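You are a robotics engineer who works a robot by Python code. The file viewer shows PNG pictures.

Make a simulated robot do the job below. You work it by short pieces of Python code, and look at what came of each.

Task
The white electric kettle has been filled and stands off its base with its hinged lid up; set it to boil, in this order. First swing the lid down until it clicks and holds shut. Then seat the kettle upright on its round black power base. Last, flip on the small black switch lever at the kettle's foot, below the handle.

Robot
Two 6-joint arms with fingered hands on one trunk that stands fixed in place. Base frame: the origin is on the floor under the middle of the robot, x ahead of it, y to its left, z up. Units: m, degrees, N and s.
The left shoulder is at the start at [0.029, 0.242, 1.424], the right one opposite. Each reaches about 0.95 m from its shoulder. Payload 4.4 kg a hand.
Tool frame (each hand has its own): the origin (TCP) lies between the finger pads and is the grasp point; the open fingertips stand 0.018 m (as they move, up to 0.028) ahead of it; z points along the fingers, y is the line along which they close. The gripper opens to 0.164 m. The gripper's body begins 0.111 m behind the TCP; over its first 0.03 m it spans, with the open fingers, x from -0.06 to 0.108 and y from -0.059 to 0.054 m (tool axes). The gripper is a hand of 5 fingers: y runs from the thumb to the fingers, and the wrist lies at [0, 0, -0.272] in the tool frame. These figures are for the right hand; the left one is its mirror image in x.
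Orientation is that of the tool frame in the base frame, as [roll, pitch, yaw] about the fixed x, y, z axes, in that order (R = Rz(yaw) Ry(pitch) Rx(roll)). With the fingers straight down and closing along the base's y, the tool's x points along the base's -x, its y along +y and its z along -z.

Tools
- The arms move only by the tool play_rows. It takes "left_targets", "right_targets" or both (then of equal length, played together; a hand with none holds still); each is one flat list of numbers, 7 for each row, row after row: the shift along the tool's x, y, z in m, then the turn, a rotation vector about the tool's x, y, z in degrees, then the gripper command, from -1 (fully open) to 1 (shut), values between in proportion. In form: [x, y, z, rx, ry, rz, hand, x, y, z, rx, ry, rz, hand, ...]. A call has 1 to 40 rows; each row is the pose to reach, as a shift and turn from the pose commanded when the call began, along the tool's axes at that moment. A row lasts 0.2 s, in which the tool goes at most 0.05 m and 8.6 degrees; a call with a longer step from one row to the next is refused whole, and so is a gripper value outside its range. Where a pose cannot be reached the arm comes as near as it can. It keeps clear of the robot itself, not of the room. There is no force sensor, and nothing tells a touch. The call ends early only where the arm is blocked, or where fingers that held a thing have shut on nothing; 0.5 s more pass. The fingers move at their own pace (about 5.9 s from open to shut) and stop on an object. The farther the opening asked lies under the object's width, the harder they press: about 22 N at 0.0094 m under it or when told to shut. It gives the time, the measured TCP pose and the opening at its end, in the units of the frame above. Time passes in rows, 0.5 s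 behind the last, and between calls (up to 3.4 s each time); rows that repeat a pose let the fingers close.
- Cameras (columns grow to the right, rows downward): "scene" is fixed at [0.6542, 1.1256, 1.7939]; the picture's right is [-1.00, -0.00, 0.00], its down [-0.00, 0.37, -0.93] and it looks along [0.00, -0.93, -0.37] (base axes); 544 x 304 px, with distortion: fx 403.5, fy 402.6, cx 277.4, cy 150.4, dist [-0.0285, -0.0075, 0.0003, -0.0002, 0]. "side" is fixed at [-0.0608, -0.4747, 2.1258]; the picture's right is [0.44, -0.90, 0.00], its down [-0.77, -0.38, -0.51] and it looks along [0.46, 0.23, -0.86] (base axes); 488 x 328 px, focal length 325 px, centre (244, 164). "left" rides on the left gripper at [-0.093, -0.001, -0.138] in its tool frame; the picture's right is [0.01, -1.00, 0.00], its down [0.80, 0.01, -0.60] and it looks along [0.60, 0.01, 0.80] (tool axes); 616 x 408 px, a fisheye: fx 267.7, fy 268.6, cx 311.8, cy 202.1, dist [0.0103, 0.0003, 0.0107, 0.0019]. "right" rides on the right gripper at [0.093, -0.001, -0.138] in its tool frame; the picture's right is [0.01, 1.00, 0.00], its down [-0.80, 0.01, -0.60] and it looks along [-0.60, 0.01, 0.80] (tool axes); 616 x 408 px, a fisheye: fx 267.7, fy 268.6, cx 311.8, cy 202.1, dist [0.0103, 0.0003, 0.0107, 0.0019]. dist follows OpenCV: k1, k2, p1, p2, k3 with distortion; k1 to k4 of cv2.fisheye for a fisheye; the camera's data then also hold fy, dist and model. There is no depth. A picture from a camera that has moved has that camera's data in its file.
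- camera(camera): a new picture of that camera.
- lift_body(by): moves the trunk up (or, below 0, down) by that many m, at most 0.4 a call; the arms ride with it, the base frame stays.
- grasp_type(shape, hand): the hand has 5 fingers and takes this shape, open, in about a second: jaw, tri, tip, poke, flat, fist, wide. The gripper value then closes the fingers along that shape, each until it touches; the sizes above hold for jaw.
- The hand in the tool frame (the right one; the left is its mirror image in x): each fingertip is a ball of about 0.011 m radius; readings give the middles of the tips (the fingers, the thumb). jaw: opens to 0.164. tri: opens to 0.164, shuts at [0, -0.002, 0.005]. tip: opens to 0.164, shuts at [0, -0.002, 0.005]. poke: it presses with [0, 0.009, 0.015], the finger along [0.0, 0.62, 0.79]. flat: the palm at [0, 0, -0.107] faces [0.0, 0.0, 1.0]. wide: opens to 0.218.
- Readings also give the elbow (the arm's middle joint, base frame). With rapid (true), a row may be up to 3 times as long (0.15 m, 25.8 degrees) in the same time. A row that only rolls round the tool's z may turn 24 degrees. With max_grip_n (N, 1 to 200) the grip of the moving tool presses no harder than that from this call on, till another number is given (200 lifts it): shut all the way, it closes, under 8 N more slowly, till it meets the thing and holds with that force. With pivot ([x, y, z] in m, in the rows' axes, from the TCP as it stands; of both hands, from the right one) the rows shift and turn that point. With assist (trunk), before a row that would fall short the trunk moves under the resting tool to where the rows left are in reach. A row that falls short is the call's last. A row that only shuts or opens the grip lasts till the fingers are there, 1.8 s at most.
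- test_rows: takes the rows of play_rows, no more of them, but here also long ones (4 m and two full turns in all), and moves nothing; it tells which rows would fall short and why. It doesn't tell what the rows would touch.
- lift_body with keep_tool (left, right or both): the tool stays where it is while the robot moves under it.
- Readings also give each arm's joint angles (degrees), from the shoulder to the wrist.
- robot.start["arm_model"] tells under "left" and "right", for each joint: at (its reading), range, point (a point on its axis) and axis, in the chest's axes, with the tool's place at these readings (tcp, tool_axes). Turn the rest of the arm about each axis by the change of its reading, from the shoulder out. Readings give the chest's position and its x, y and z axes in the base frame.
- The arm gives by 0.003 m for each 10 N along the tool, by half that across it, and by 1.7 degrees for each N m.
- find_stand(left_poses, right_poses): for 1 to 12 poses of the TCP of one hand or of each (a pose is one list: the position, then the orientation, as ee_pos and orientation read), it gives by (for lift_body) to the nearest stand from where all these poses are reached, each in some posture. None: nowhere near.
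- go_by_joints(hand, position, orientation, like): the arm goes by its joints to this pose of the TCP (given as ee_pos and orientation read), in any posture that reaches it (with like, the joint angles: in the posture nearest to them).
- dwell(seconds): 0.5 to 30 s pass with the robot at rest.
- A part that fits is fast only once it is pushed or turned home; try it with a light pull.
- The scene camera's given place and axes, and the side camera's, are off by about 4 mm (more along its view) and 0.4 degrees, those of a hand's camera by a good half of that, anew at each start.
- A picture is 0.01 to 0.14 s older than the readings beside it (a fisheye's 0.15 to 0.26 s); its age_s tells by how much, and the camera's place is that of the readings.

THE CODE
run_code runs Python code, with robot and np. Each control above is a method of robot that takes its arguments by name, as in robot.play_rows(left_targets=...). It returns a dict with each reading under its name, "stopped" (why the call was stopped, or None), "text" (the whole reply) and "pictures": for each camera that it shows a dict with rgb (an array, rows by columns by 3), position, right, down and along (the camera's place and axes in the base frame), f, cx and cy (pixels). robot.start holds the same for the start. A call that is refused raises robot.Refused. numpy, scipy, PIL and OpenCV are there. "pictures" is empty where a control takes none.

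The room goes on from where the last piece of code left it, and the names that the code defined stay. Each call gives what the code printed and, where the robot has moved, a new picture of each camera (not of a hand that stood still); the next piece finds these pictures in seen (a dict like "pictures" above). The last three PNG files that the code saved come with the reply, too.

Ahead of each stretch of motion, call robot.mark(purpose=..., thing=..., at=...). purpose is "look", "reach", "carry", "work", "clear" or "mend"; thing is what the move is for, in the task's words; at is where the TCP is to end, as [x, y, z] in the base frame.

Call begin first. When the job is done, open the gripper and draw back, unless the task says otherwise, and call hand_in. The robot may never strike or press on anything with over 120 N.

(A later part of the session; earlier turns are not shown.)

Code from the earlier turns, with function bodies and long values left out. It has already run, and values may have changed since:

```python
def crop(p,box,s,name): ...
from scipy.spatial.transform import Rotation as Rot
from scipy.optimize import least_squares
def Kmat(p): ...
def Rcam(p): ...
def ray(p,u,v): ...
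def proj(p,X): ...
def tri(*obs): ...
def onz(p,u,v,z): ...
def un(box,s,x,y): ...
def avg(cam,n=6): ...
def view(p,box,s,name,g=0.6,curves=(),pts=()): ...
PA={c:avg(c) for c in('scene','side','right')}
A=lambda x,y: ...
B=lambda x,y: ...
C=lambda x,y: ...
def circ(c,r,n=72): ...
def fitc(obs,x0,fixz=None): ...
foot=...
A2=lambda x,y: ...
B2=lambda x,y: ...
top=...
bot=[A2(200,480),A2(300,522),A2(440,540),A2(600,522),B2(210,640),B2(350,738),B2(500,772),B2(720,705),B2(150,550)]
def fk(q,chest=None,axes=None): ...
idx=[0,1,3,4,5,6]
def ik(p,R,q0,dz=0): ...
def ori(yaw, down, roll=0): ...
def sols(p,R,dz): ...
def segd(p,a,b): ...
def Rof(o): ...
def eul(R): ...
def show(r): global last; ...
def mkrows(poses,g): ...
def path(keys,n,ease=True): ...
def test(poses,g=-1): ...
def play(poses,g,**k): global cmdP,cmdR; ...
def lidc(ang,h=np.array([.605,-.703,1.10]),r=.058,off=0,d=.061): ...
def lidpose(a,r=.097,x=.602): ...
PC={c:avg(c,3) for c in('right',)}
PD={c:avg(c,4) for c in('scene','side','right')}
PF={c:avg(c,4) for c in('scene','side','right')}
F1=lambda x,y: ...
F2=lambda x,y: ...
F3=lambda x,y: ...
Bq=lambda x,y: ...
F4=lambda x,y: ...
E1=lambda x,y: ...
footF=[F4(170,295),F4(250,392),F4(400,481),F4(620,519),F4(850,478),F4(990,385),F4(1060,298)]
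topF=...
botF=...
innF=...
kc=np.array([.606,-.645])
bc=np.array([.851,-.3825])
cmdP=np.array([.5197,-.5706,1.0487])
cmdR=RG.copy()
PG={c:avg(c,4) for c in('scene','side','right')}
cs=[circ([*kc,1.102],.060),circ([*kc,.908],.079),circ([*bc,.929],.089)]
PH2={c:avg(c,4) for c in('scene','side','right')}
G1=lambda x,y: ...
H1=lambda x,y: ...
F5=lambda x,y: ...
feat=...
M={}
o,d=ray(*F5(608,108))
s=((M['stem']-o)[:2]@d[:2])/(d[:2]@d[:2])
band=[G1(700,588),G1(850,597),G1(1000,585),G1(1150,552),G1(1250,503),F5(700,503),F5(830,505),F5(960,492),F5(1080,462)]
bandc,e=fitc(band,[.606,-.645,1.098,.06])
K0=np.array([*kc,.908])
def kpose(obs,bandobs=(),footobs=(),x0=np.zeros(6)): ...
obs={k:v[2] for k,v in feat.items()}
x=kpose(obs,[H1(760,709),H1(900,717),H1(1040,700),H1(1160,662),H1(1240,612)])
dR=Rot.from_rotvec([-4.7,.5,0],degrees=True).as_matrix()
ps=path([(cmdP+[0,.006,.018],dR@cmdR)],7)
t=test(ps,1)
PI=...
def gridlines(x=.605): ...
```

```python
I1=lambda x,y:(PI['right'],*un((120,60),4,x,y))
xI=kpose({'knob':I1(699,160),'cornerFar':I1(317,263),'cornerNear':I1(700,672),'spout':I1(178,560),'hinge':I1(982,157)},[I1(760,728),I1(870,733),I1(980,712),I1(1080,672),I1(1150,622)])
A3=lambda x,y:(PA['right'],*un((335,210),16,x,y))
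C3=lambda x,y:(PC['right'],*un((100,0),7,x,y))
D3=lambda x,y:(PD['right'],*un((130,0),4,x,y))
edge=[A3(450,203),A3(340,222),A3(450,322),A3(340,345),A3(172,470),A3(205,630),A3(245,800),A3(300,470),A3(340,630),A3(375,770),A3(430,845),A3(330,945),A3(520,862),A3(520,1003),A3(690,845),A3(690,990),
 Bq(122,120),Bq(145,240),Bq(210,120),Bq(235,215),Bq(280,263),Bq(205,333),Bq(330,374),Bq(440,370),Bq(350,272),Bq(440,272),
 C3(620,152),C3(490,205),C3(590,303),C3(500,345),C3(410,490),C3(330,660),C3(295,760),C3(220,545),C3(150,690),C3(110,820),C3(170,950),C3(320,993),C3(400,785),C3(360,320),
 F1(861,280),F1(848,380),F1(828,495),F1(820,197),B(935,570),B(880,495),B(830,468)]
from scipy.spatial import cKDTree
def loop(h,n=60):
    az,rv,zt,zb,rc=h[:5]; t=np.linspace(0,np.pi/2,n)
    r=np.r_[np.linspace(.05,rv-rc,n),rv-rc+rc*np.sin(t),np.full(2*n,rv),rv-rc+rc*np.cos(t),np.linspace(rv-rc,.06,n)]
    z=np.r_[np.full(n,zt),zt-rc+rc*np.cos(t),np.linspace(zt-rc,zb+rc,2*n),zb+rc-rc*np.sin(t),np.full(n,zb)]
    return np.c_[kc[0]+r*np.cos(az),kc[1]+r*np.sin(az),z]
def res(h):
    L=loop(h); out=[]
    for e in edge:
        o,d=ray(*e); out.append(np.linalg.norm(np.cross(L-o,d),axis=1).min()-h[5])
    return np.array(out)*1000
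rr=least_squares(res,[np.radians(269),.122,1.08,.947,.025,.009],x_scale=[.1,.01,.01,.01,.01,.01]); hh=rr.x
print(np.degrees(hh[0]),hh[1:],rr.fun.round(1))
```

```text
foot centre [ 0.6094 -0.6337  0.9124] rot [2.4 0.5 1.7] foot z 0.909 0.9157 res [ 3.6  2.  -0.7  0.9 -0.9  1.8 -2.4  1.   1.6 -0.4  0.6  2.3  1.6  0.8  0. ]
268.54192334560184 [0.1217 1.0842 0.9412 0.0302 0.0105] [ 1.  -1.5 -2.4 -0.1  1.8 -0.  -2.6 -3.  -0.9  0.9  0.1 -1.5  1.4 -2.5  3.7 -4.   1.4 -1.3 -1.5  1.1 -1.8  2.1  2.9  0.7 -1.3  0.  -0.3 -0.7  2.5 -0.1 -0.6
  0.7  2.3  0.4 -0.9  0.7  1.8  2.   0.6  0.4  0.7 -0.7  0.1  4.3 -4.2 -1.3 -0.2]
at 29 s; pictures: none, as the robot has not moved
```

```python
for dz in(-.12,-.22):
  for down in(4,8):
    q=np.array(last['right_joint angles']); print('dz',dz,'down',down)
    for p,y in[([.61,-.634,1.013],y) for y in(-40,-20,-10,0,7)]+[([.61,-.634,1.07],7),([.73,-.51,1.07],-5),([.853,-.383,1.07],-15),([.853,-.383,1.035],-15),([.853,-.383,1.035],-25),([.75,-.355,1.03],-15)]:
        q,e,pts=ik(np.array(p),ori(y,down,177),q,dz); print('  ',p,y,q[idx].round(0),round(e,4),'elbow',pts[3].round(2),'wrist',pts[5].round(2))
print(ori(0,6,177))
```

```text
dz -0.12 down 4
   [0.61, -0.634, 1.013] -40 [  4.  37.  93. -41. -44. 164.] 0.0 elbow [ 0.07 -0.46  1.02] wrist [ 0.4  -0.46  1.03]
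   [0.61, -0.634, 1.013] -20 [ -3.  50.  91. -34. -20. 172.] 0.0044 elbow [ 0.03 -0.51  1.07] wrist [ 0.36 -0.54  1.04]
   [0.61, -0.634, 1.013] -10 [ -4.  55.  86. -29.  -6. 172.] 0.015 elbow [ 0.03 -0.53  1.1 ] wrist [ 0.35 -0.58  1.05]
   [0.61, -0.634, 1.013] 0 [ -3.  57.  76.  -5.  14. 149.] 0.0 elbow [ 0.03 -0.54  1.11] wrist [ 0.34 -0.63  1.03]
   [0.61, -0.634, 1.013] 7 [ -0.  58.  69. -16.  26. 159.] 0.0 elbow [ 0.05 -0.54  1.11] wrist [ 0.34 -0.67  1.03]
   [0.61, -0.634, 1.07] 7 [ -3.  65.  76. -12.  21. 162.] 0.0 elbow [ 0.04 -0.56  1.15] wrist [ 0.34 -0.67  1.09]
   [0.73, -0.51, 1.07] -5 [ 14.  41.  85.  18. -15. 110.] 0.0 elbow [ 0.13 -0.47  1.05] wrist [ 0.46 -0.49  1.09]
   [0.853, -0.383, 1.07] -15 [ 36.  18.  66. -33. -24. 136.] 0.0 elbow [ 0.27 -0.32  1.05] wrist [ 0.59 -0.31  1.09]
   [0.853, -0.383, 1.035] -15 [ 36.  16.  61. -43. -20. 146.] 0.0 elbow [ 0.26 -0.32  1.05] wrist [ 0.59 -0.31  1.05]
   [0.853, -0.383, 1.035] -25 [ 39.  12.  57. -60. -31. 160.] 0.0 elbow [ 0.28 -0.29  1.06] wrist [ 0.61 -0.27  1.05]
   [0.75, -0.355, 1.03] -15 [ 18.  12.  89. -33. -29. 131.] 0.0 elbow [ 0.17 -0.31  0.98] wrist [ 0.49 -0.28  1.05]
dz -0.12 down 8
   [0.61, -0.634, 1.013] -40 [  4.  39.  95. -32. -47. 159.] 0.0 elbow [ 0.08 -0.47  1.03] wrist [ 0.4  -0.46  1.05]
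   [0.61, -0.634, 1.013] -20 [ -4.  52.  92. -22. -21. 162.] 0.0 elbow [ 0.03 -0.52  1.08] wrist [ 0.36 -0.54  1.05]
   [0.61, -0.634, 1.013] -10 [ -5.  56.  87. -19.  -6. 163.] 0.0 elbow [ 0.03 -0.54  1.1 ] wrist [ 0.34 -0.59  1.05]
   [0.61, -0.634, 1.013] 0 [ -4.  59.  79. -23.  11. 169.] 0.0 elbow [ 0.03 -0.55  1.12] wrist [ 0.34 -0.63  1.05]
   [0.61, -0.634, 1.013] 7 [ -1.  60.  71. -25.  24. 169.] 0.0 elbow [ 0.05 -0.55  1.12] wrist [ 0.34 -0.67  1.05]
   [0.61, -0.634, 1.07] 7 [ -4.  67.  78. -19.  19. 172.] 0.004 elbow [ 0.03 -0.57  1.16] wrist [ 0.34 -0.67  1.1 ]
   [0.73, -0.51, 1.07] -5 [ 15.  43.  87.  23. -21. 107.] 0.0 elbow [ 0.14 -0.48  1.06] wrist [ 0.46 -0.49  1.11]
   [0.853, -0.383, 1.07] -15 [ 37.  18.  68. -23. -29. 127.] 0.0 elbow [ 0.27 -0.33  1.06] wrist [ 0.59 -0.31  1.11]
   [0.853, -0.383, 1.035] -15 [ 36.  17.  63. -30. -25. 134.] 0.0 elbow [ 0.27 -0.32  1.05] wrist [ 0.59 -0.31  1.07]
   [0.853, -0.383, 1.035] -25 [ 40.  13.  59. -49. -34. 150.] 0.0 elbow [ 0.28 -0.29  1.06] wrist [ 0.61 -0.27  1.07]
   [0.75, -0.355, 1.03] -15 [ 19.  13.  91. -25. -34. 124.] 0.0 elbow [ 0.17 -0.31  0.99] wrist [ 0.49 -0.29  1.07]
dz -0.22 down 4
   [0.61, -0.634, 1.013] -40 [  6.  48. 104. -25. -55. 156.] 0.0 elbow [ 0.08 -0.5   0.97] wrist [ 0.4  -0.46  1.03]
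   [0.61, -0.634, 1.013] -20 [ -5.  64. 101. -18. -29. 169.] 0.0 elbow [ 0.03 -0.56  1.04] wrist [ 0.36 -0.54  1.03]
   [0.61, -0.634, 1.013] -10 [ -6.  69.  95. -16. -14. 172.] 0.0098 elbow [ 0.02 -0.57  1.07] wrist [ 0.35 -0.58  1.04]
   [0.61, -0.634, 1.013] 0 [ -8.  71.  88.  23.   6. 135.] 0.0 elbow [ 0.02 -0.58  1.09] wrist [ 0.34 -0.63  1.03]
   [0.61, -0.634, 1.013] 7 [ -5.  71.  80.  -6.  18. 163.] 0.0 elbow [ 0.03 -0.58  1.09] wrist [ 0.34 -0.67  1.03]
   [0.61, -0.634, 1.07] 7 [ -8.  80.  85.   7.  15. 159.] 0.0 elbow [ 0.03 -0.59  1.14] wrist [ 0.34 -0.67  1.09]
   [0.73, -0.51, 1.07] -5 [ 18.  50.  94.  21. -27. 116.] 0.0 elbow [ 0.14 -0.51  1.  ] wrist [ 0.46 -0.49  1.09]
   [0.853, -0.383, 1.07] -15 [ 40.  21.  76. -17. -36. 122.] 0.0 elbow [ 0.28 -0.34  0.98] wrist [ 0.59 -0.31  1.09]
   [0.853, -0.383, 1.035] -15 [ 38.  20.  73. -21. -32. 126.] 0.0 elbow [ 0.28 -0.33  0.96] wrist [ 0.59 -0.31  1.05]
   [0.853, -0.383, 1.035] -25 [ 42.  15.  70. -40. -40. 139.] 0.0 elbow [ 0.29 -0.3   0.97] wrist [ 0.61 -0.27  1.05]
   [0.75, -0.355, 1.03] -15 [ 23.  16. 100. -20. -43. 120.] 0.0 elbow [ 0.2  -0.33  0.9 ] wrist [ 0.49 -0.28  1.05]
dz -0.22 down 8
   [0.61, -0.634, 1.013] -40 [  7.  50. 105. -18. -58. 153.] 0.0 elbow [ 0.09 -0.51  0.98] wrist [ 0.4  -0.46  1.05]
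   [0.61, -0.634, 1.013] -20 [ -5.  67. 102.  -7. -31. 163.] 0.0 elbow [ 0.03 -0.57  1.06] wrist [ 0.36 -0.54  1.05]
   [0.61, -0.634, 1.013] -10 [ -8.  72.  97.  -8. -14. 168.] 0.0 elbow [ 0.02 -0.58  1.09] wrist [ 0.34 -0.59  1.05]
   [0.61, -0.634, 1.013] 0 [ -8.  74.  89. -11.   4. 172.] 0.0012 elbow [ 0.02 -0.58  1.1 ] wrist [ 0.34 -0.63  1.05]
   [0.61, -0.634, 1.013] 7 [ -7.  74.  82. -12.  16. 172.] 0.0052 elbow [ 0.03 -0.58  1.1 ] wrist [ 0.34 -0.67  1.05]
   [0.61, -0.634, 1.07] 7 [ -9.  84.  85.  -3.  14. 172.] 0.0013 elbow [ 0.03 -0.6   1.16] wrist [ 0.34 -0.67  1.11]
   [0.73, -0.51, 1.07] -5 [ 19.  52.  94.  26. -32. 113.] 0.0 elbow [ 0.15 -0.51  1.01] wrist [ 0.46 -0.49  1.11]
   [0.853, -0.383, 1.07] -15 [ 42.  22.  77. -12. -42. 118.] 0.0 elbow [ 0.29 -0.34  0.98] wrist [ 0.59 -0.31  1.11]
   [0.853, -0.383, 1.035] -15 [ 40.  21.  74. -15. -37. 121.] 0.0 elbow [ 0.28 -0.34  0.97] wrist [ 0.59 -0.31  1.07]
   [0.853, -0.383, 1.035] -25 [ 43.  16.  71. -33. -44. 133.] 0.0 elbow [ 0.3  -0.3   0.98] wrist [ 0.61 -0.27  1.07]
   [0.75, -0.355, 1.03] -15 [ 25.  17. 101. -16. -49. 117.] 0.0 elbow [ 0.21 -0.33  0.91] wrist [ 0.49 -0.29  1.07]
[[ 0.1044  0.0055  0.9945]
 [ 0.0523 -0.9986  0.    ]
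 [ 0.9932  0.052  -0.1045]]
at 29 s; pictures: none, as the robot has not moved
```

```python
def Rz(a): return Rot.from_euler('z',a,degrees=True).as_matrix()
c=np.array([.6105,-.640,0]); c1=np.array([.610,-.635,0])
keys=[]
for s in np.linspace(0,1,6)[1:]:
    u=min(1,s*3); keys.append((c+(c1-c)*u+Rz(-36*s)@(cmdP-c)+[0,0,-.005*u],Rz(-36*s)@cmdR))
ps=path(keys,11); t=test(ps,1)
q=np.array(last['right_joint angles'])
for p,R in keys:
    q,e,pts=ik(p,R,q,-.12); print(p,q[idx].round(0),round(e,4),pts[3].round(2),pts[5].round(2))
for p,y in[([.607,-.62,1.013],y) for y in(-70,-55,-40)]+[([.615,-.637,1.013],-28),([.615,-.637,1.07],-28),([.73,-.51,1.07],-22),([.853,-.383,1.07],-18),([.853,-.383,1.035],-18)]:
    q,e,pts=ik(np.array(p),ori(y,6,177),q,-.12); print('  ',p,y,q[idx].round(0),round(e,4),'elbow',pts[3].round(2),'wrist',pts[5].round(2))
```

```text
every row is in reach
right fingertips at the last pose, as now bent (base frame): [[0.551, -0.67, 1.109], [0.548, -0.666, 1.08], [0.545, -0.662, 1.053], [0.542, -0.658, 1.024], [0.686, -0.627, 1.057]]
[ 0.6119 -0.6435  1.066 ] [ 10.  41.  98. -28. -61. 152.] 0.0 [ 0.11 -0.47  1.04] [ 0.43 -0.44  1.11]
[ 0.6109 -0.6416  1.064 ] [ 15.  36.  95. -35. -67. 152.] 0.0 [ 0.14 -0.44  1.03] [ 0.46 -0.42  1.11]
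[ 0.6101 -0.6417  1.064 ] [ 19.  32.  90. -41. -73. 153.] 0.0 [ 0.17 -0.42  1.03] [ 0.49 -0.4   1.11]
[ 0.6092 -0.6416  1.064 ] [ 24.  29.  85. -47. -78. 155.] 0.0 [ 0.2  -0.4   1.03] [ 0.52 -0.39  1.11]
[ 0.6084 -0.6415  1.064 ] [ 29.  26.  77. -52. -83. 158.] 0.0 [ 0.23 -0.38  1.04] [ 0.55 -0.38  1.11]
   [0.607, -0.62, 1.013] -70 [ 22.  22.  78. -58. -74. 165.] 0.0 elbow [ 0.19 -0.37  1.01] wrist [ 0.51 -0.37  1.04]
   [0.607, -0.62, 1.013] -55 [ 12.  28.  90. -48. -61. 160.] 0.0 elbow [ 0.13 -0.4   1.  ] wrist [ 0.45 -0.4   1.04]
   [0.607, -0.62, 1.013] -40 [  4.  37.  96. -37. -46. 160.] 0.0 elbow [ 0.07 -0.45  1.02] wrist [ 0.4  -0.45  1.04]
   [0.615, -0.637, 1.013] -28 [ -0.  46.  92. -30. -30. 164.] 0.0 elbow [ 0.05 -0.5   1.06] wrist [ 0.38 -0.51  1.04]
   [0.615, -0.637, 1.07] -28 [ -0.  53.  99. -20. -37. 160.] 0.0 elbow [ 0.05 -0.53  1.09] wrist [ 0.38 -0.51  1.1 ]
   [0.73, -0.51, 1.07] -22 [ 18.  32.  90. -19. -36. 136.] 0.0 elbow [ 0.16 -0.42  1.03] wrist [ 0.48 -0.41  1.1 ]
   [0.853, -0.383, 1.07] -18 [ 37.  16.  66. -34. -29. 137.] 0.0 elbow [ 0.27 -0.32  1.05] wrist [ 0.6 -0.3  1.1]
   [0.853, -0.383, 1.035] -18 [ 37.  15.  62. -42. -25. 145.] 0.0 elbow [ 0.27 -0.31  1.05] wrist [ 0.6  -0.3   1.06]
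at 29 s; pictures: scene, side
```

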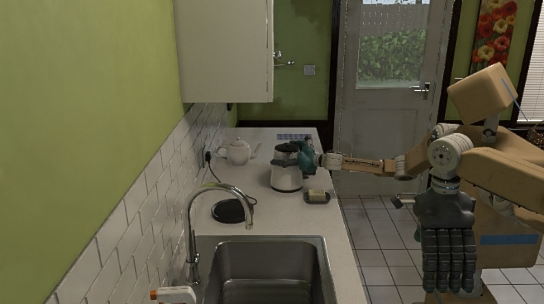

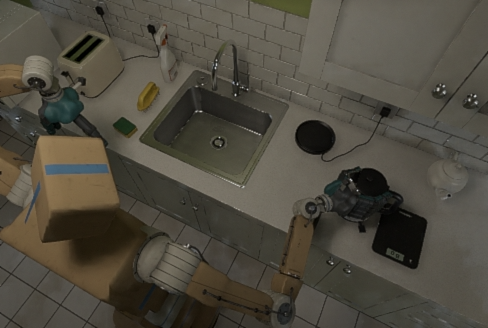

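```python
robot.mark(purpose='mend',thing='white electric kettle',at=ps[-1][0].tolist())
r=play(ps,1)
PJ={c:avg(c,4) for c in('scene','side','right')}
view(PJ['right'],(120,50,470,250),4,'a.png',g=.5)
view(PJ['side'],(300,155,415,250),10,'b.png',g=.5)
view(PA['scene'],(298,182,338,210),24,'c.png',g=.7)
```

```text
stopped None
clock 31.4
right_ee_pos [0.6089, -0.6421, 1.0655]
right_orientation [150.2, -79.5, -46.2]
right_grip_width 0.1227
right_fingertips [[0.0432, 0.0664, 0.007], [0.0134, 0.0663, 0.0077], [-0.0134, 0.0661, 0.0072], [-0.0434, 0.0662, 0.007], [-0.0002, -0.0789, 0.004]]
right_joint angles [27.9, 27.3, 0.0, 80.0, -51.0, -83.4, 156.5]
chest position [0.01, 0.0001, 1.3014]
err [ 0.0005 -0.0006  0.0015] [-0.5259  1.1831  0.5235]
at 31 s; pictures: scene, right, side, a.png, b.png, c.png
```

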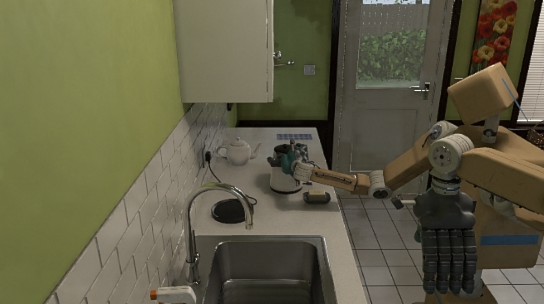

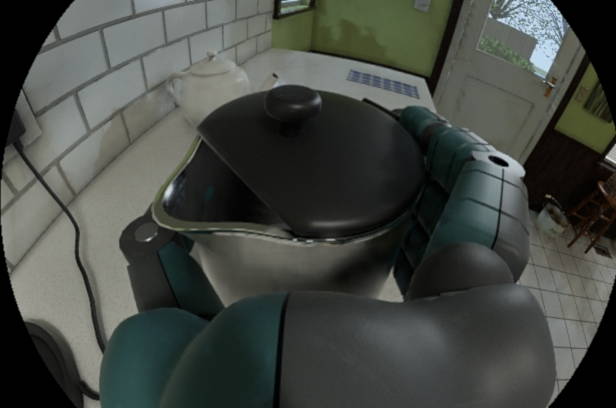

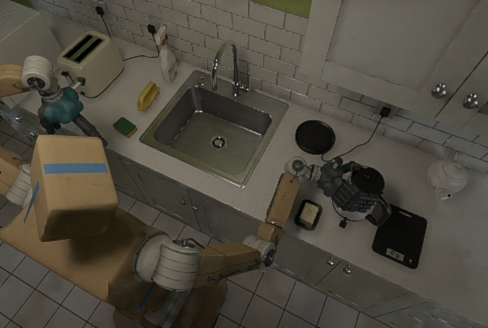

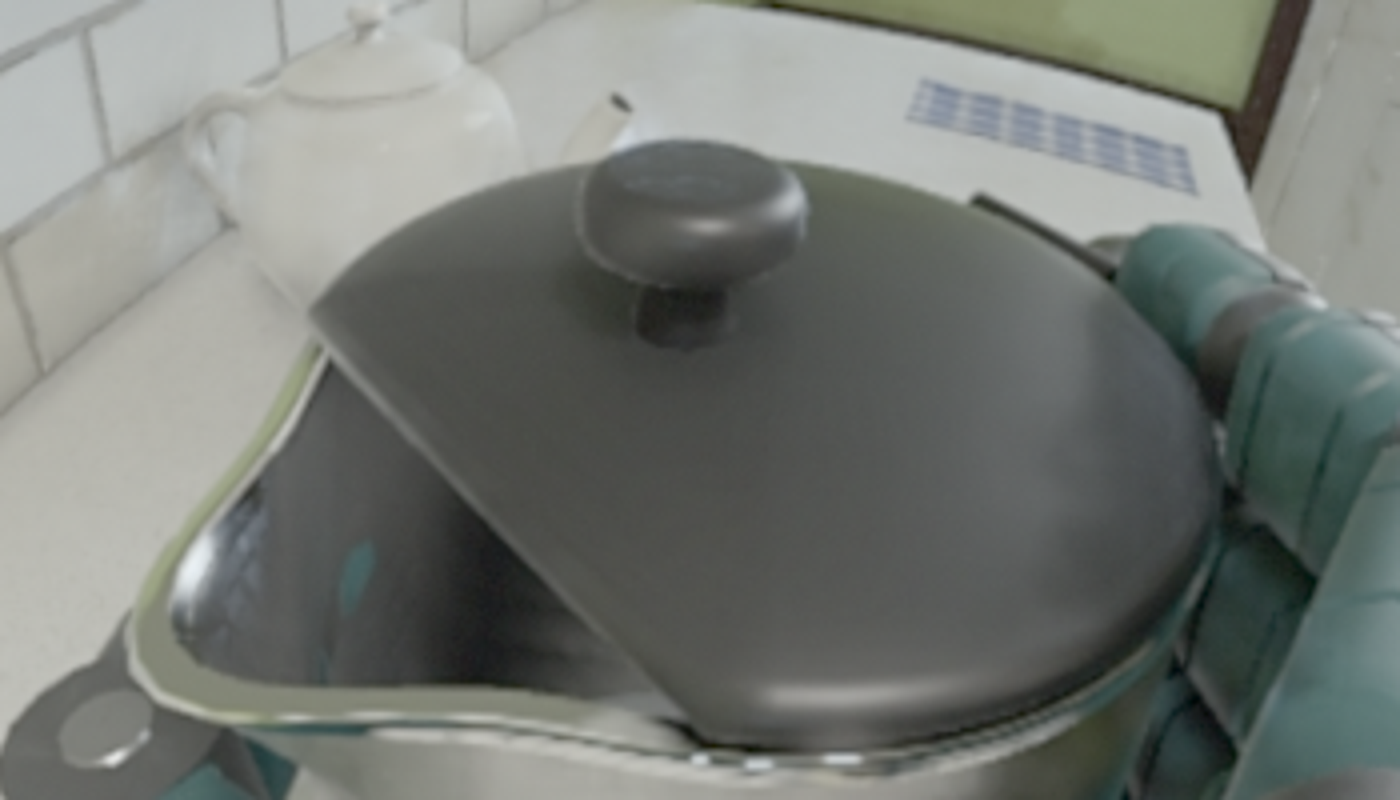

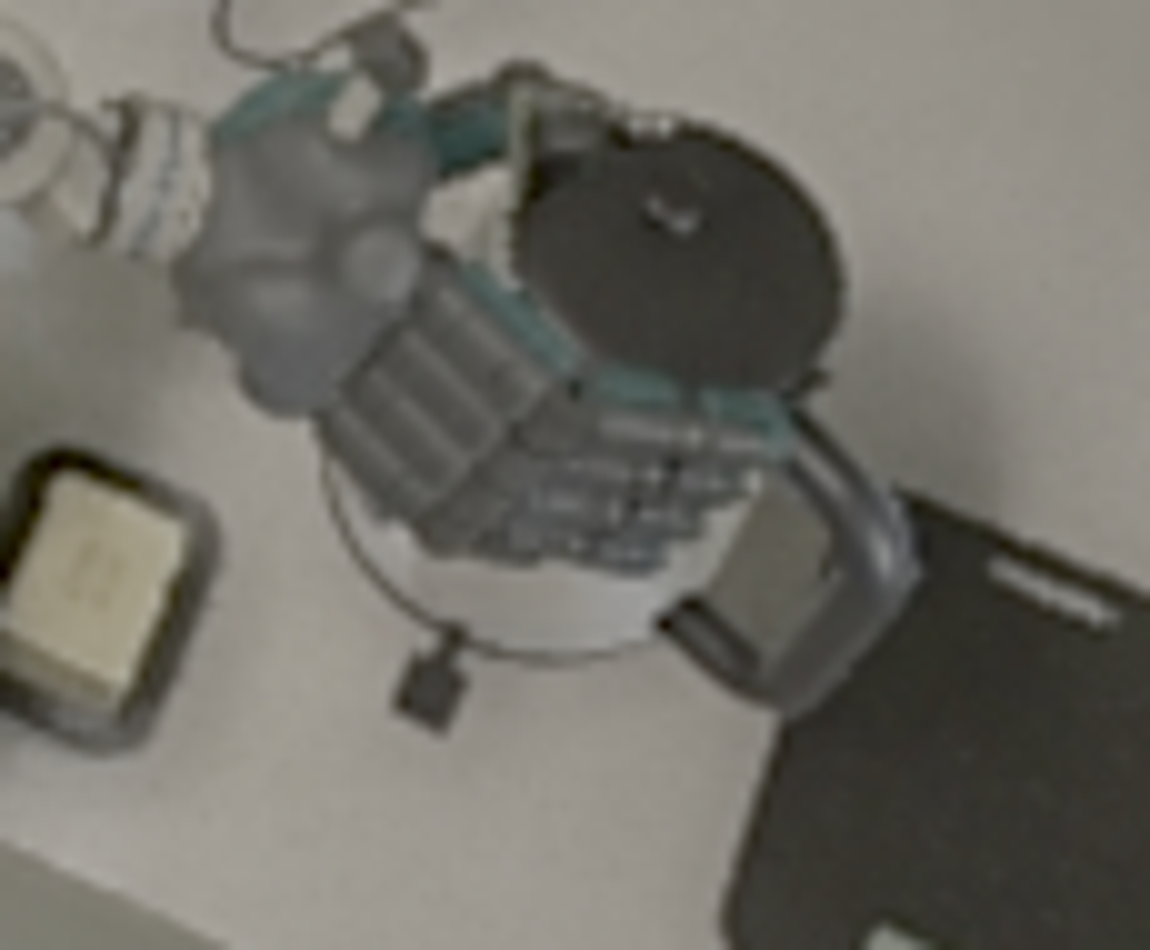

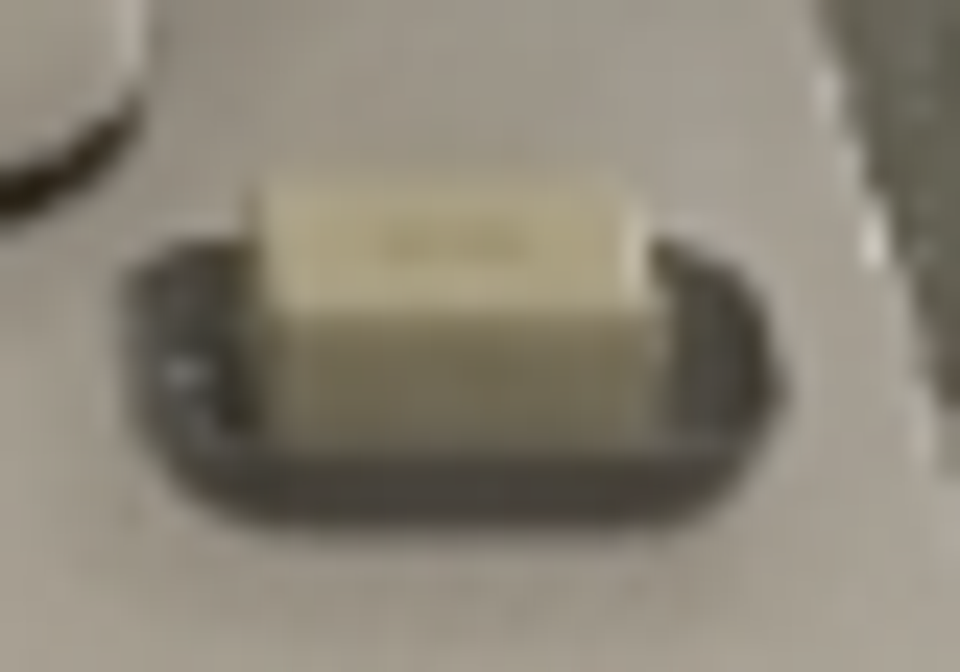

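```python
J1=lambda x,y:(PJ['right'],*un((120,50),4,x,y))
xJ=kpose({'knob':J1(692,212),'stem':J1(686,326),'cornerFar':J1(309,314),'cornerNear':J1(700,735),'spout':J1(168,618),'hinge':J1(975,198)},[J1(860,789),J1(980,762),J1(1080,718),J1(1160,650)],x0=np.array([0,0,0,0,0,-.6]))
kc2=(K0+xJ[:3])[:2]; kaz=268.5+np.degrees(xJ[5]); print(kc2,kaz)
def around(yaw,back,z,down,roll=177,right=0.):
    a=np.radians(yaw); f=np.array([np.cos(a),np.sin(a),0]); rt=np.array([np.sin(a),-np.cos(a),0])
    return np.array([*kc2,z])-back*f+right*rt,ori(yaw,down,roll)
yawG=kaz+97-360
keys=[around(-72,.025,1.060,13),around(-60,.055,1.045,13),around(-44,.07,1.033,11),around(yawG,.07,1.023,8,right=.002)]
ps=[(cmdP.copy(),cmdR.copy())]*1+path(keys,16)
t=test(ps,-.7)
```

```text
foot centre [ 0.6098 -0.6283  0.9103] rot [  1.2   0.7 -33. ] foot z 0.9085 0.9122 res [ 3.   0.5  1.6  4.3 -1.8  0.3 -1.6 -0.2 -2.2  1.2  1.4 -1.4  3.1  1.7  0.6 -1. ]
[ 0.6098 -0.6283] 235.5432059835802
every row is in reach
right fingertips at the last pose, as now bent (base frame): [[0.53, -0.661, 1.067], [0.525, -0.66, 1.039], [0.521, -0.66, 1.011], [0.517, -0.659, 0.982], [0.587, -0.53, 1.018]]
at 31 s; pictures: scene, side
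```

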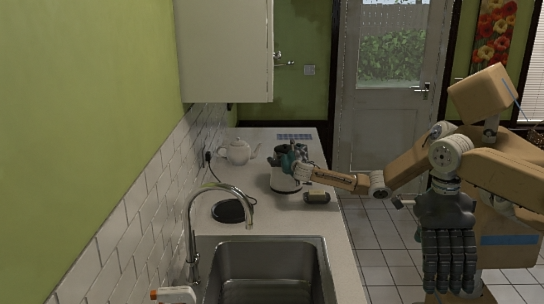

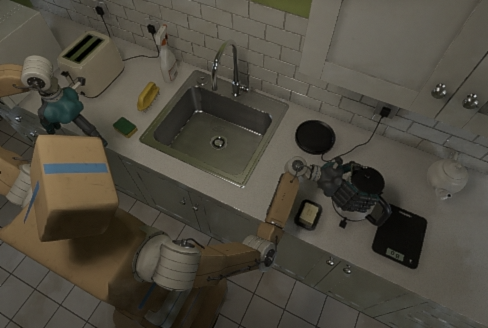

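```python
robot.mark(purpose='mend',thing='white electric kettle',at=ps[-1][0].tolist())
r=play(ps,-.58)
PK={c:avg(c,4) for c in('scene','side','right')}
def KT(x,X): return (np.atleast_2d(X)-K0)@Rot.from_rotvec(x[3:]).as_matrix().T+K0+x[:3]
xK=np.array([xJ[0],xJ[1],0,0,0,xJ[5]])
def model(x): return [KT(x,circ(bandc[:3],bandc[3])),KT(x,circ(K0,.079)),KT(x,loop(hh))]
view(PK['right'],(130,0,560,320),3,'a.png',g=.5,curves=model(xK))
view(PK['side'],(300,155,415,250),10,'b.png',g=.5,curves=model(xK))
```

```text
stopped None
clock 37.0
right_ee_pos [0.5463, -0.5985, 1.023]
right_orientation [160.2, -81.3, -7.4]
right_grip_width 0.1718
right_fingertips [[0.0427, 0.0973, 0.005], [0.0143, 0.0967, 0.0041], [-0.013, 0.0962, 0.0043], [-0.0427, 0.097, 0.0051], [0.0002, -0.1003, 0.0006]]
right_joint angles [-13.0, 51.5, 0.0, 110.5, -27.2, -40.1, 167.3]
chest position [0.0066, -0.002, 1.301]
err [-0.0005 -0.0007 -0.    ] [0.1127 0.1466 0.0399]
at 37 s; pictures: scene, right, side, a.png, b.png
```

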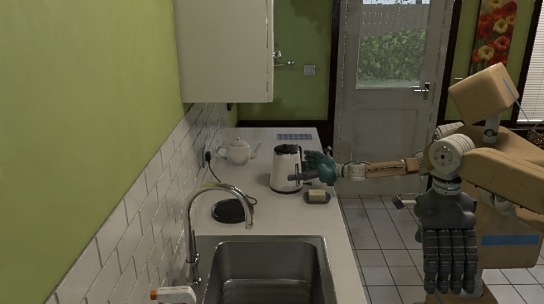

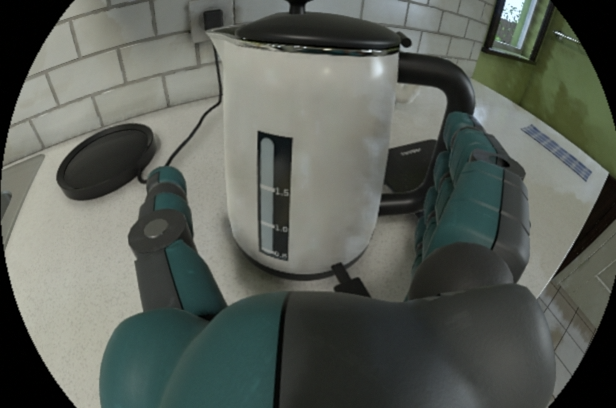

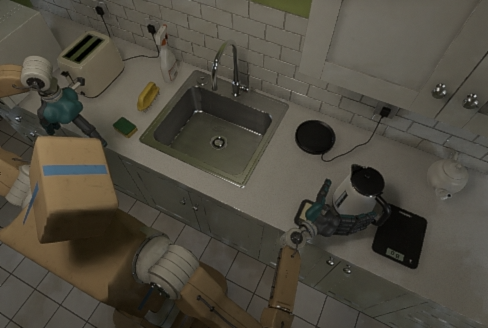

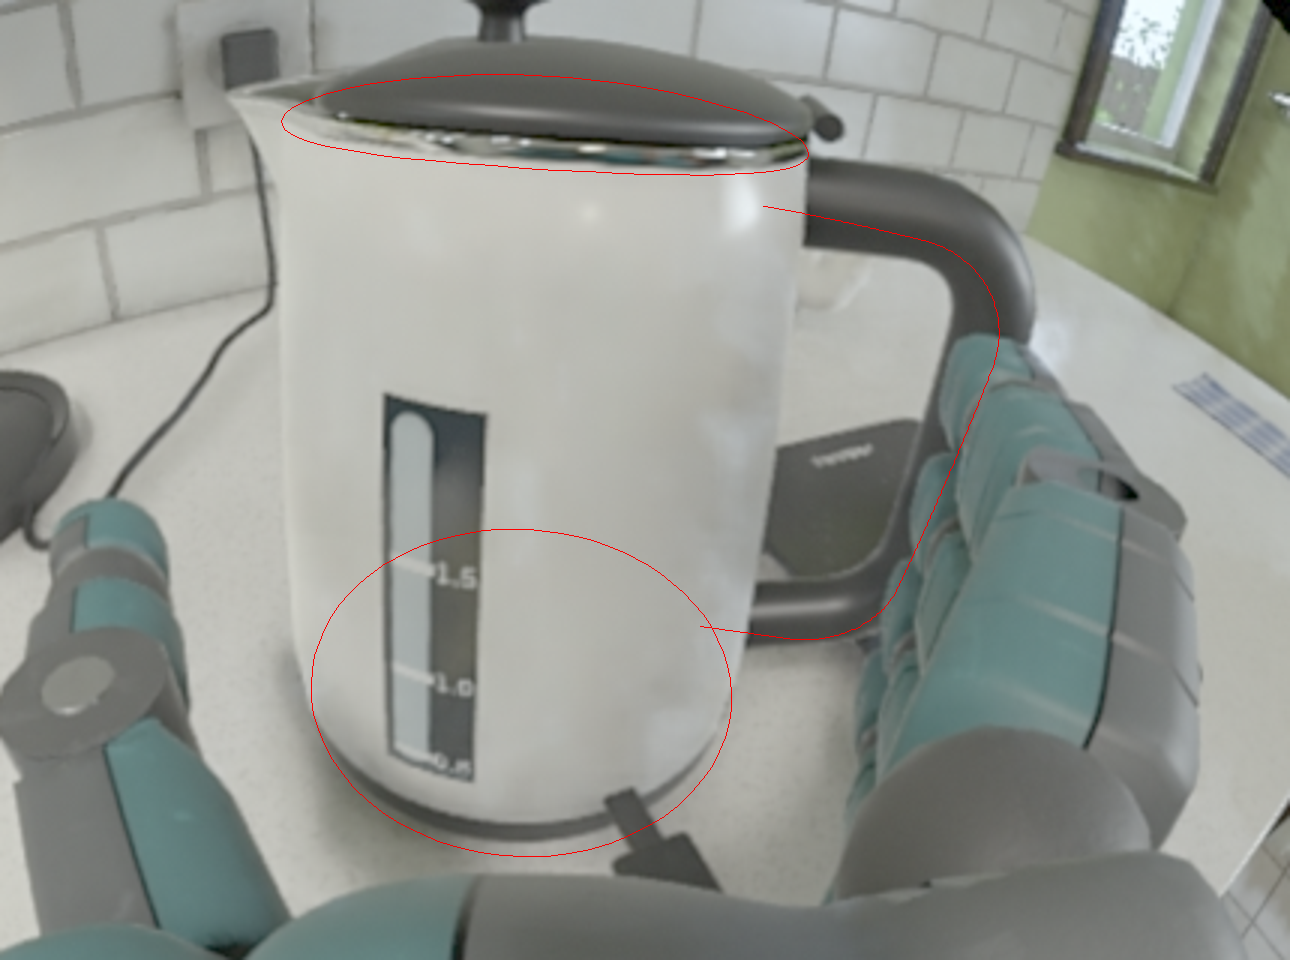

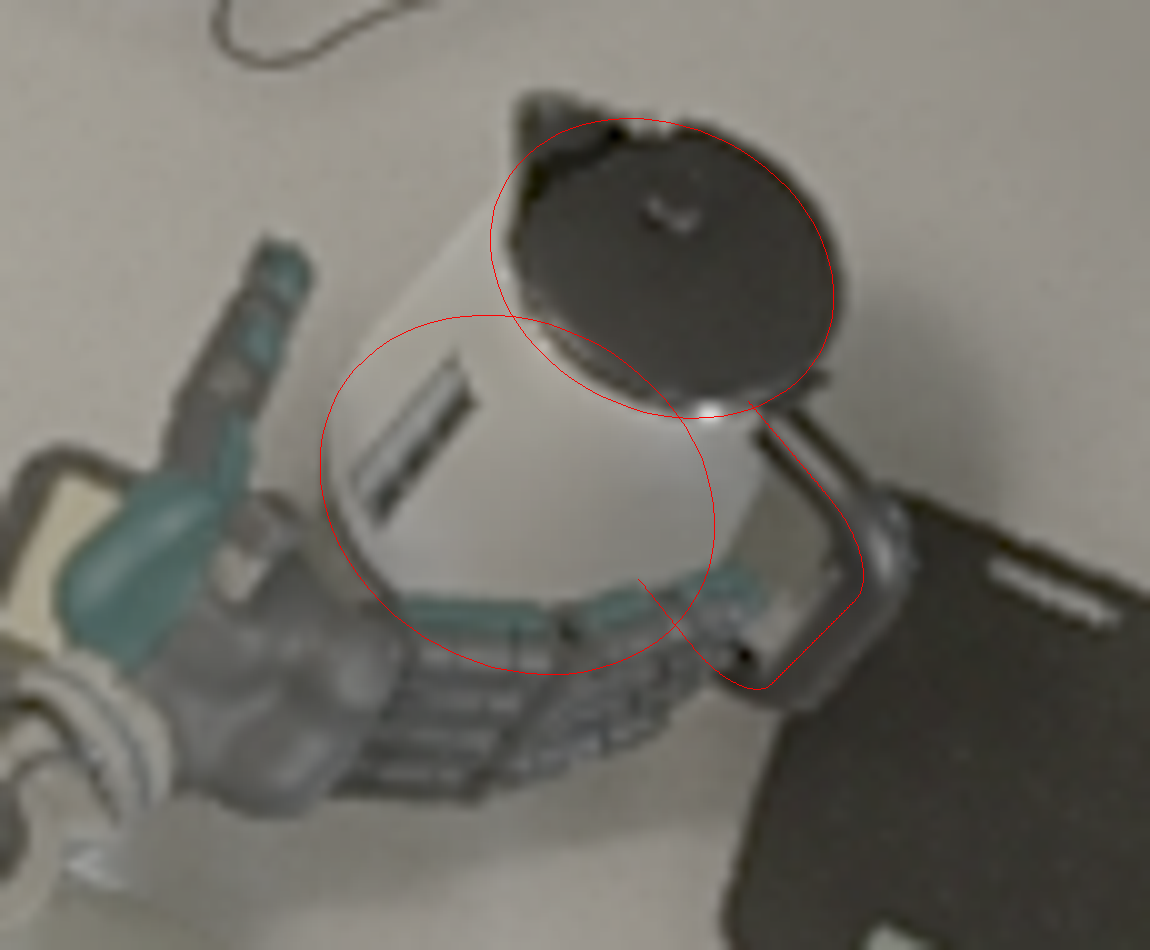

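```python
K1=lambda x,y:(PK['right'],*un((130,0),3,x,y))
K2=lambda x,y:(PK['side'],*un((300,155),10,x,y))
footK=[K1(335,765),K1(380,808),K1(450,834),K1(520,841),K1(590,832),K1(670,797),K1(700,765)]
bandK=[K1(450,152),K1(550,160),K1(650,166),K1(750,166)]
gauge={'gTL':F1(590,628),'gTR':F1(696,598),'gBL':F1(567,1058),'gBR':F1(660,1018)}
def rbody(z): return .081-(z-.92)*(.021/.181)
for k,e in gauge.items():
    o,d=ray(*e); s=np.linspace(.1,.4,3000); X=o+np.outer(s,d); i=np.argmax(np.linalg.norm(X[:,:2]-kc,axis=1)<rbody(X[:,2])); M[k]=X[i]; print(k,X[i])
xK=kpose({'stem':K1(502,38),'gTL':K1(384,392),'gTR':K1(488,413),'gBL':K1(388,752),'gBR':K1(476,782),'hinge':K1(808,103)},bandK,footK,x0=xK)
print(fitc(footK,[.61,-.63,.908,.079],fixz=.908))
cK=(K0+xK[:3])[:2]
edgeK=[K1(830,158),K1(900,166),K1(970,190),K1(1015,240),K1(1036,310),K1(830,249),K1(900,255),K1(935,268),K1(953,310),K1(935,385),K1(905,480),K1(880,548),K1(850,572),K1(790,580),K1(790,642),K1(840,637),
 K2(800,412),K2(865,478),K2(915,550),K2(870,640),K2(800,708),K2(760,445),K2(820,520),K2(830,585),K2(770,660)]
def res2(v):
    h=v[:6]; L=loop(np.r_[v[6],h[1:]])+[*(cK-kc),0]; out=[]
    for e in edgeK:
        o,d=ray(*e); out.append((np.linalg.norm(np.cross(L-o,d),axis=1).min()-h[5])*(2000 if e[0] is PK['right'] else 700))
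    return np.r_[out,res(h)]
rr=least_squares(res2,np.r_[hh,np.radians(238)],x_scale=[.1,.01,.01,.01,.01,.01,.1]); print(np.degrees(rr.x[[0,6]]),rr.x[1:6],rr.fun[:len(edgeK)].round(1))
```

```text
gTL [ 0.5445 -0.6215  1.0507]
gTR [ 0.5401 -0.644   1.0502]
gBL [ 0.5329 -0.6162  0.941 ]
gBR [ 0.5274 -0.6416  0.9399]
foot centre [ 0.6141 -0.6285  0.9068] rot [  1.4   1.  -35.6] foot z 0.9044 0.9092 res [-9.9 -0.5  4.4 -1.3  3.6  0.6 -1.3 -1.7 -3.7 -0.2  2.6  3.5  1.3  0.7  0.1 -1.2  1.6  2.  -0.  -1.3 -1.7 -0.3 -0.3]
(array([ 0.6207, -0.6301,  0.908 ,  0.0844]), array([-0.66,  0.99,  0.15, -0.41, -0.35,  0.56, -0.29]))
[267.3123 236.0007] [0.1226 1.0876 0.9487 0.0297 0.0103] [ 0.8  4.8  5.   2.6  2.6  3.  -1.7 -1.5  2.   0.1 -3.4 -5.2  0.6  2.8 -2.  -3.2 -3.2 -1.6  2.   2.   3.   1.   1.4 -1.  -3.7]
at 37 s; pictures: none, as the robot has not moved
```

```python
OBS=[]
def add(pose,kind,es,sig=.7):
    for e in (es if isinstance(es,list) else [es]): OBS.append((pose,kind,e,sig))
add('0','foot',footF,.5); add('0','foot',foot,.7); add('0','band',band,.7); add('0','loop',edge,1.5)
for k,(a,b,c_) in feat.items(): add('0',k,a,2.);add('0',k,b,1.2);add('H',k,c_,2.)
add('0','knob',F5(608,108));add('H','knob',H1(722,125),1.); add('0','knob',D3(543,435),1.); add('0','stem',D3(545,380),1.)
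add('0','hinge',D3(264,402),1.5);add('0','hinge',Bq(472,440),1.5)
for k,e in gauge.items(): add('0',k,e)
add('0','gTL',B(345,565));add('0','gBR',[C(528,216),B(292,772)]);add('0','gBL',[C(598,226),B(222,725)]); add('0','gTL',Bq(886,67)); add('0','gTR',Bq(808,32))
for k,es in dict(sNO=[F3(728,492),C(365,96),B(418,955)],sFO=[F3(746,320),C(300,125),B(488,948)],sNI=[F3(458,410),C(397,155),B(398,880)],sFI=[F3(492,245),C(328,188),B(462,872)],sRoot=[C(380,215),B(420,820)]).items(): add('0',k,es)
add('H','band',[H1(760,709),H1(900,717),H1(1040,700),H1(1160,662),H1(1240,612)])
for k,e in {'stem':K1(502,38),'gTL':K1(384,392),'gTR':K1(488,413),'gBL':K1(388,752),'gBR':K1(476,782),'hinge':K1(808,103),'sNI':K1(611,861),'sFI':K1(686,831),'sRoot':K1(618,792)}.items(): add('K',k,e,1.)
add('K','foot',footK,.5);add('K','band',bandK,1.);add('K','loop',edgeK,1.5); add('K','knob',K2(678,205),1.); add('K','spout',K2(527,105),1.)
add('B','btop',topF+top,.5);add('B','bbot',botF+bot,.5);add('B','binn',innF,.5)
add('B','btop',[D3(1000,405),D3(1090,432),D3(1200,418)],.6);add('B','bbot',[D3(1100,215),D3(1160,212),D3(1240,238),D3(985,270)],.6)
def build():
    par={}
    def P(n,v,s=None):
        if n not in par: par[n]=(np.array(SOL.get(n,v),float),np.array(v,float),None if s is None else np.array(s,float))
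    P('zc',[.908]);P('foot',[.079]);P('band',[.06,.193]);P('loop',[.122,.178,.038,.03,.0105]);P('bc',bc);P('btop',[.089,.021]);P('bbot',[.089]);P('binn',[.08,.014])
    P('mount',np.zeros(6),[.002]*3+[.004]*3)
    for pose,kind,(p,u,v),s in OBS:
        m=p.get('model')
        if m=='fisheye': P(id(p),np.zeros(6),[.001]*3+[.002]*3 if p is not PD['right'] else [.004]*3+[.004]*3)
        else: P(str(m),np.zeros(6),[.004,.004,.008]+[.007]*3)
        if pose!='B': P('pose'+pose,POSE0[pose])
        if kind not in par:
            X=M.get(kind,np.array([.51,-.70,.93])); P(kind,Rz(-268.5)@(X-K0))
    return par
SOL={}
POSE0={'0':[*kc,np.radians(268.5)],'H':[.6126,-.6408,np.radians(266),.915,.08,0],'K':[.613,-.629,np.radians(236)]}
def kframe(V,pose):
    w=V['pose'+pose]; R=Rot.from_euler('z',w[2]).as_matrix()
    if len(w)==3: return np.array([w[0],w[1],V['zc'][0]]),R
    return np.array([w[0],w[1],w[3]]),Rot.from_rotvec([w[4],w[5],0]).as_matrix()@R
def lloop(l,n=12): return loop([0,*l[:4]],n)-[*kc,0]
def bundle():
    global SOL
    par=build(); names=list(par); sl={};i=0
    for n in names: sl[n]=slice(i,i+len(par[n][0])); i+=len(par[n][0])
    dc=[Rcam(p)@ray(p,u,v)[1] for _,_,(p,u,v),_ in OBS]
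    def res(x):
        V={n:x[sl[n]] for n in names}; out=[]; cam={}; kf={k:kframe(V,k) for k in POSE0 if 'pose'+k in V}; kf['B']=(np.array([*V['bc'],V['zc'][0]]),np.eye(3)); L=lloop(V['loop'])
        for (pose,kind,(p,u,v),s),d in zip(OBS,dc):
            if id(p) not in cam:
                e=V[id(p)]+V['mount'] if p.get('model')=='fisheye' else V[str(p.get('model'))]
                Rc=Rcam(p).T; cam[id(p)]=(p['position']+Rc@e[:3],Rc@Rot.from_rotvec(e[3:]).as_matrix())
            o,Rc=cam[id(p)]; t,R=kf[pose]; o=R.T@(o-t); d=R.T@(Rc@d); k=p['f']/s
            if kind in('foot','band','btop','bbot','binn'):
                r_=V[kind][0]; z=V[kind][1] if len(V[kind])>1 else 0
                l=(z-o[2])/d[2]; X=o+l*d; rho=np.hypot(X[0],X[1]); n=np.array([X[0],X[1],0])/rho; m=np.array([-d[2]*n[0],-d[2]*n[1],d[0]*n[0]+d[1]*n[1]])
                out.append((rho-r_)*abs(d[2])/np.linalg.norm(m)/l*k)
            elif kind=='loop':
                W=L-o; l=W@d; Q=W-np.outer(l,d); a=Q[:-1]; b=Q[1:]-a; tt=np.clip(-(a*b).sum(1)/((b*b).sum(1)+1e-14),0,1); D=np.linalg.norm(a+b*tt[:,None],axis=1); j=D.argmin(); out.append((D[j]-V['loop'][4])/l[j]*k)
            else:
                W=V[kind]-o; l=W@d; out+=list((W-l*d)/l*k)
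        for n in names:
            if par[n][2] is not None: out+=list((V[n]-par[n][1])/par[n][2])
        out+=[V['stem'][1]/.0003,V['knob'][1]/.0003,(V['stem'][0]-V['knob'][0])/.0003]
        return np.array(out)
    r=least_squares(res,np.concatenate([par[n][0] for n in names]),x_scale='jac',loss='soft_l1',max_nfev=25)
    SOL={n:r.x[sl[n]] for n in names}; print('rms',np.sqrt(np.mean(r.fun**2)))
    for n in names:
        if isinstance(n,str): print(n,SOL[n],np.degrees(SOL[n][2]).round(1) if n.startswith('pose') else '')
bundle()
def kmodel(t,R): return [X@R.T+t for X in(circ([0,0,0],SOL['foot'][0]),circ([0,0,SOL['band'][1]],SOL['band'][0]),lloop(SOL['loop']),np.array([SOL[k] for k in('sNO','sFO','sFI','sNI','sNO')]))]
view(PK['right'],(130,0,560,320),3,'a.png',g=.5,curves=kmodel(*kframe(SOL,'K')))
```

```text
rms 0.5018367400163875
zc [0.908] 
foot [0.0796] 
band [0.0597 0.1916] 
loop [0.1251 0.1778 0.0379 0.0302 0.0108] 
bc [ 0.8488 -0.381 ] 
btop [0.0896 0.0203] 
bbot [0.0886] 
binn [0.0799 0.0135] 
mount [-0.0008  0.0003  0.     -0.0042  0.0007  0.0007] 
pose0 [ 0.6055 -0.6428  4.7088] 269.8
radial [ 0.0003  0.0001 -0.     -0.0009  0.0022  0.0012] 
None [ 0.0001 -0.0002 -0.0054 -0.0028 -0.0005 -0.0104] 
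stem [-0.0124  0.      0.2064] 
poseH [ 0.6116 -0.64    4.6574  0.9144  0.0755 -0.0101] 266.8
cornerFar [-0.0434  0.0384  0.1991] 
cornerNear [-0.0433 -0.0409  0.1969] 
spout [-0.076  -0.0005  0.196 ] 
hinge [0.0628 0.0148 0.1991] 
knob [-0.0124 -0.      0.2205] 
gTL [-0.0243 -0.0622  0.1433] 
gTR [-0.0026 -0.067   0.1434] 
gBL [-0.029  -0.0735  0.0333] 
gBR [-0.0031 -0.0783  0.0316] 
sNO [ 0.0535 -0.1151  0.0199] 
sFO [ 0.0727 -0.1033  0.0198] 
sNI [ 0.0387 -0.0918  0.0208] 
sFI [ 0.0597 -0.0792  0.0193] 
sRoot [ 0.0394 -0.0651  0.0148] 
poseK [ 0.6139 -0.628   4.1391] 237.2
at 37 s; pictures: a.png
```

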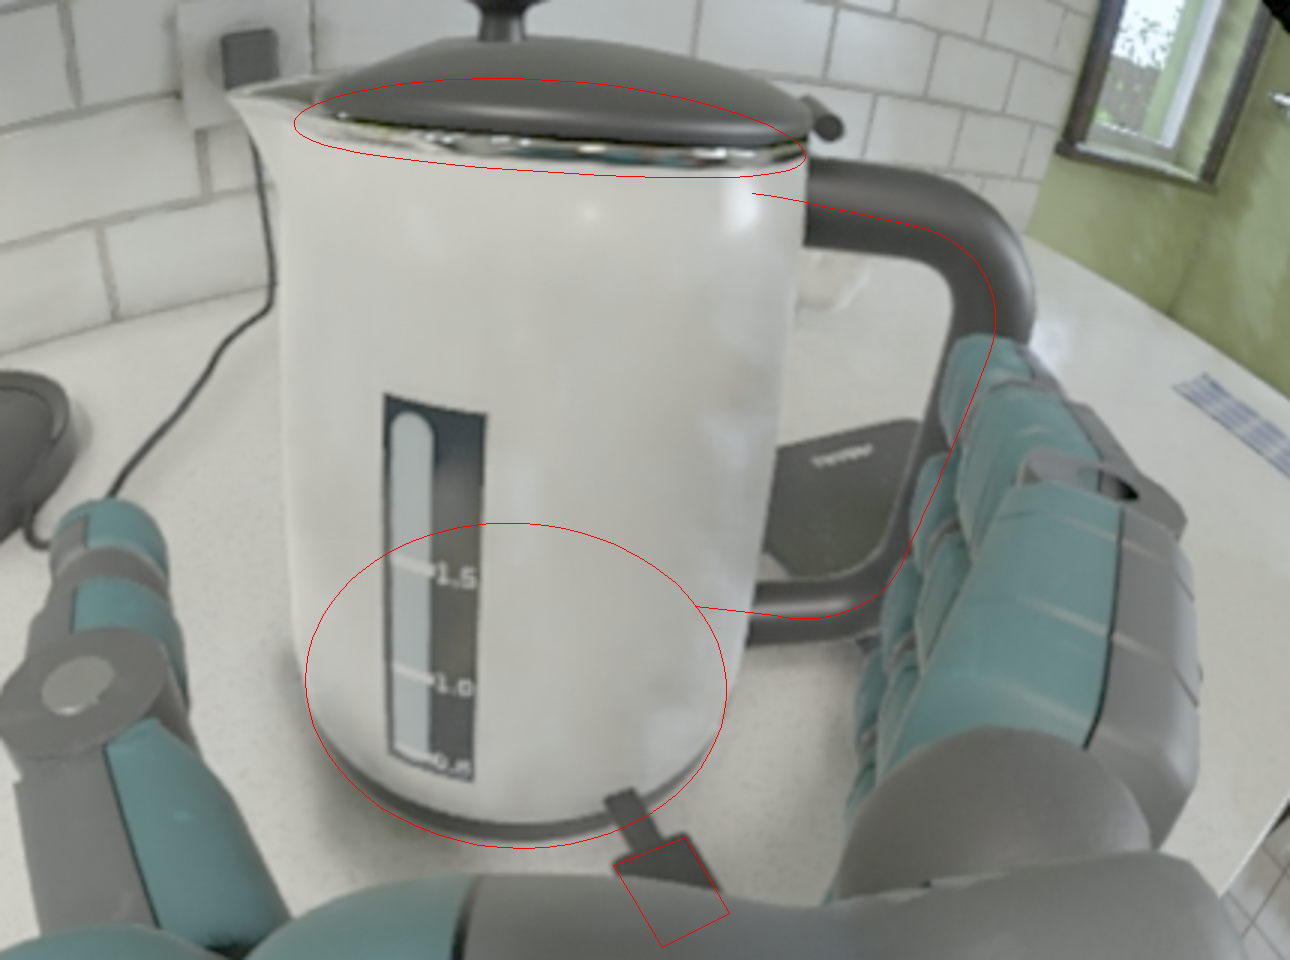

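```python
kc2=SOL['poseK'][:2].copy()
G2,RG2=around(-24.5,-.005,1.0095,7,right=-.0005)
keys=[(G2-.05*RG2[:,2],RG2),(G2,RG2)]
ps=path(keys,10)
t=test(ps+[(G2+[0,0,.05],RG2)],-.5)
if 'every row is in reach' in t:
    robot.mark(purpose='reach',thing="kettle's handle",at=G2.tolist())
    r=play(ps,-.5)
    PL={c:avg(c,3) for c in('scene','side','right')}
    view(PL['right'],(0,0,616,408),2,'a.png',g=.5,curves=kmodel(*kframe(SOL,'K')))
    view(PL['side'],(300,155,415,250),10,'b.png',g=.5)
```

```text
every row is in reach
right fingertips at the last pose, as now bent (base frame): [[0.59, -0.72, 1.106], [0.586, -0.72, 1.077], [0.582, -0.72, 1.049], [0.578, -0.72, 1.021], [0.661, -0.539, 1.053]]
stopped None
clock 40.1
right_ee_pos [0.618, -0.6298, 1.0105]
right_orientation [157.9, -82.3, -2.2]
right_grip_width 0.1618
right_fingertips [[0.0423, 0.0941, 0.007], [0.0142, 0.093, 0.0067], [-0.0132, 0.0926, 0.0071], [-0.0427, 0.0931, 0.0065], [-0.0001, -0.0958, 0.0028]]
right_joint angles [-1.6, 48.0, 0.0, 93.2, -26.8, -27.2, 163.6]
chest position [0.0066, -0.0009, 1.3018]
err [-0.0006 -0.0002  0.001 ] [0.1339 0.0832 0.0077]
at 40 s; pictures: scene, right, side, a.png, b.png
```

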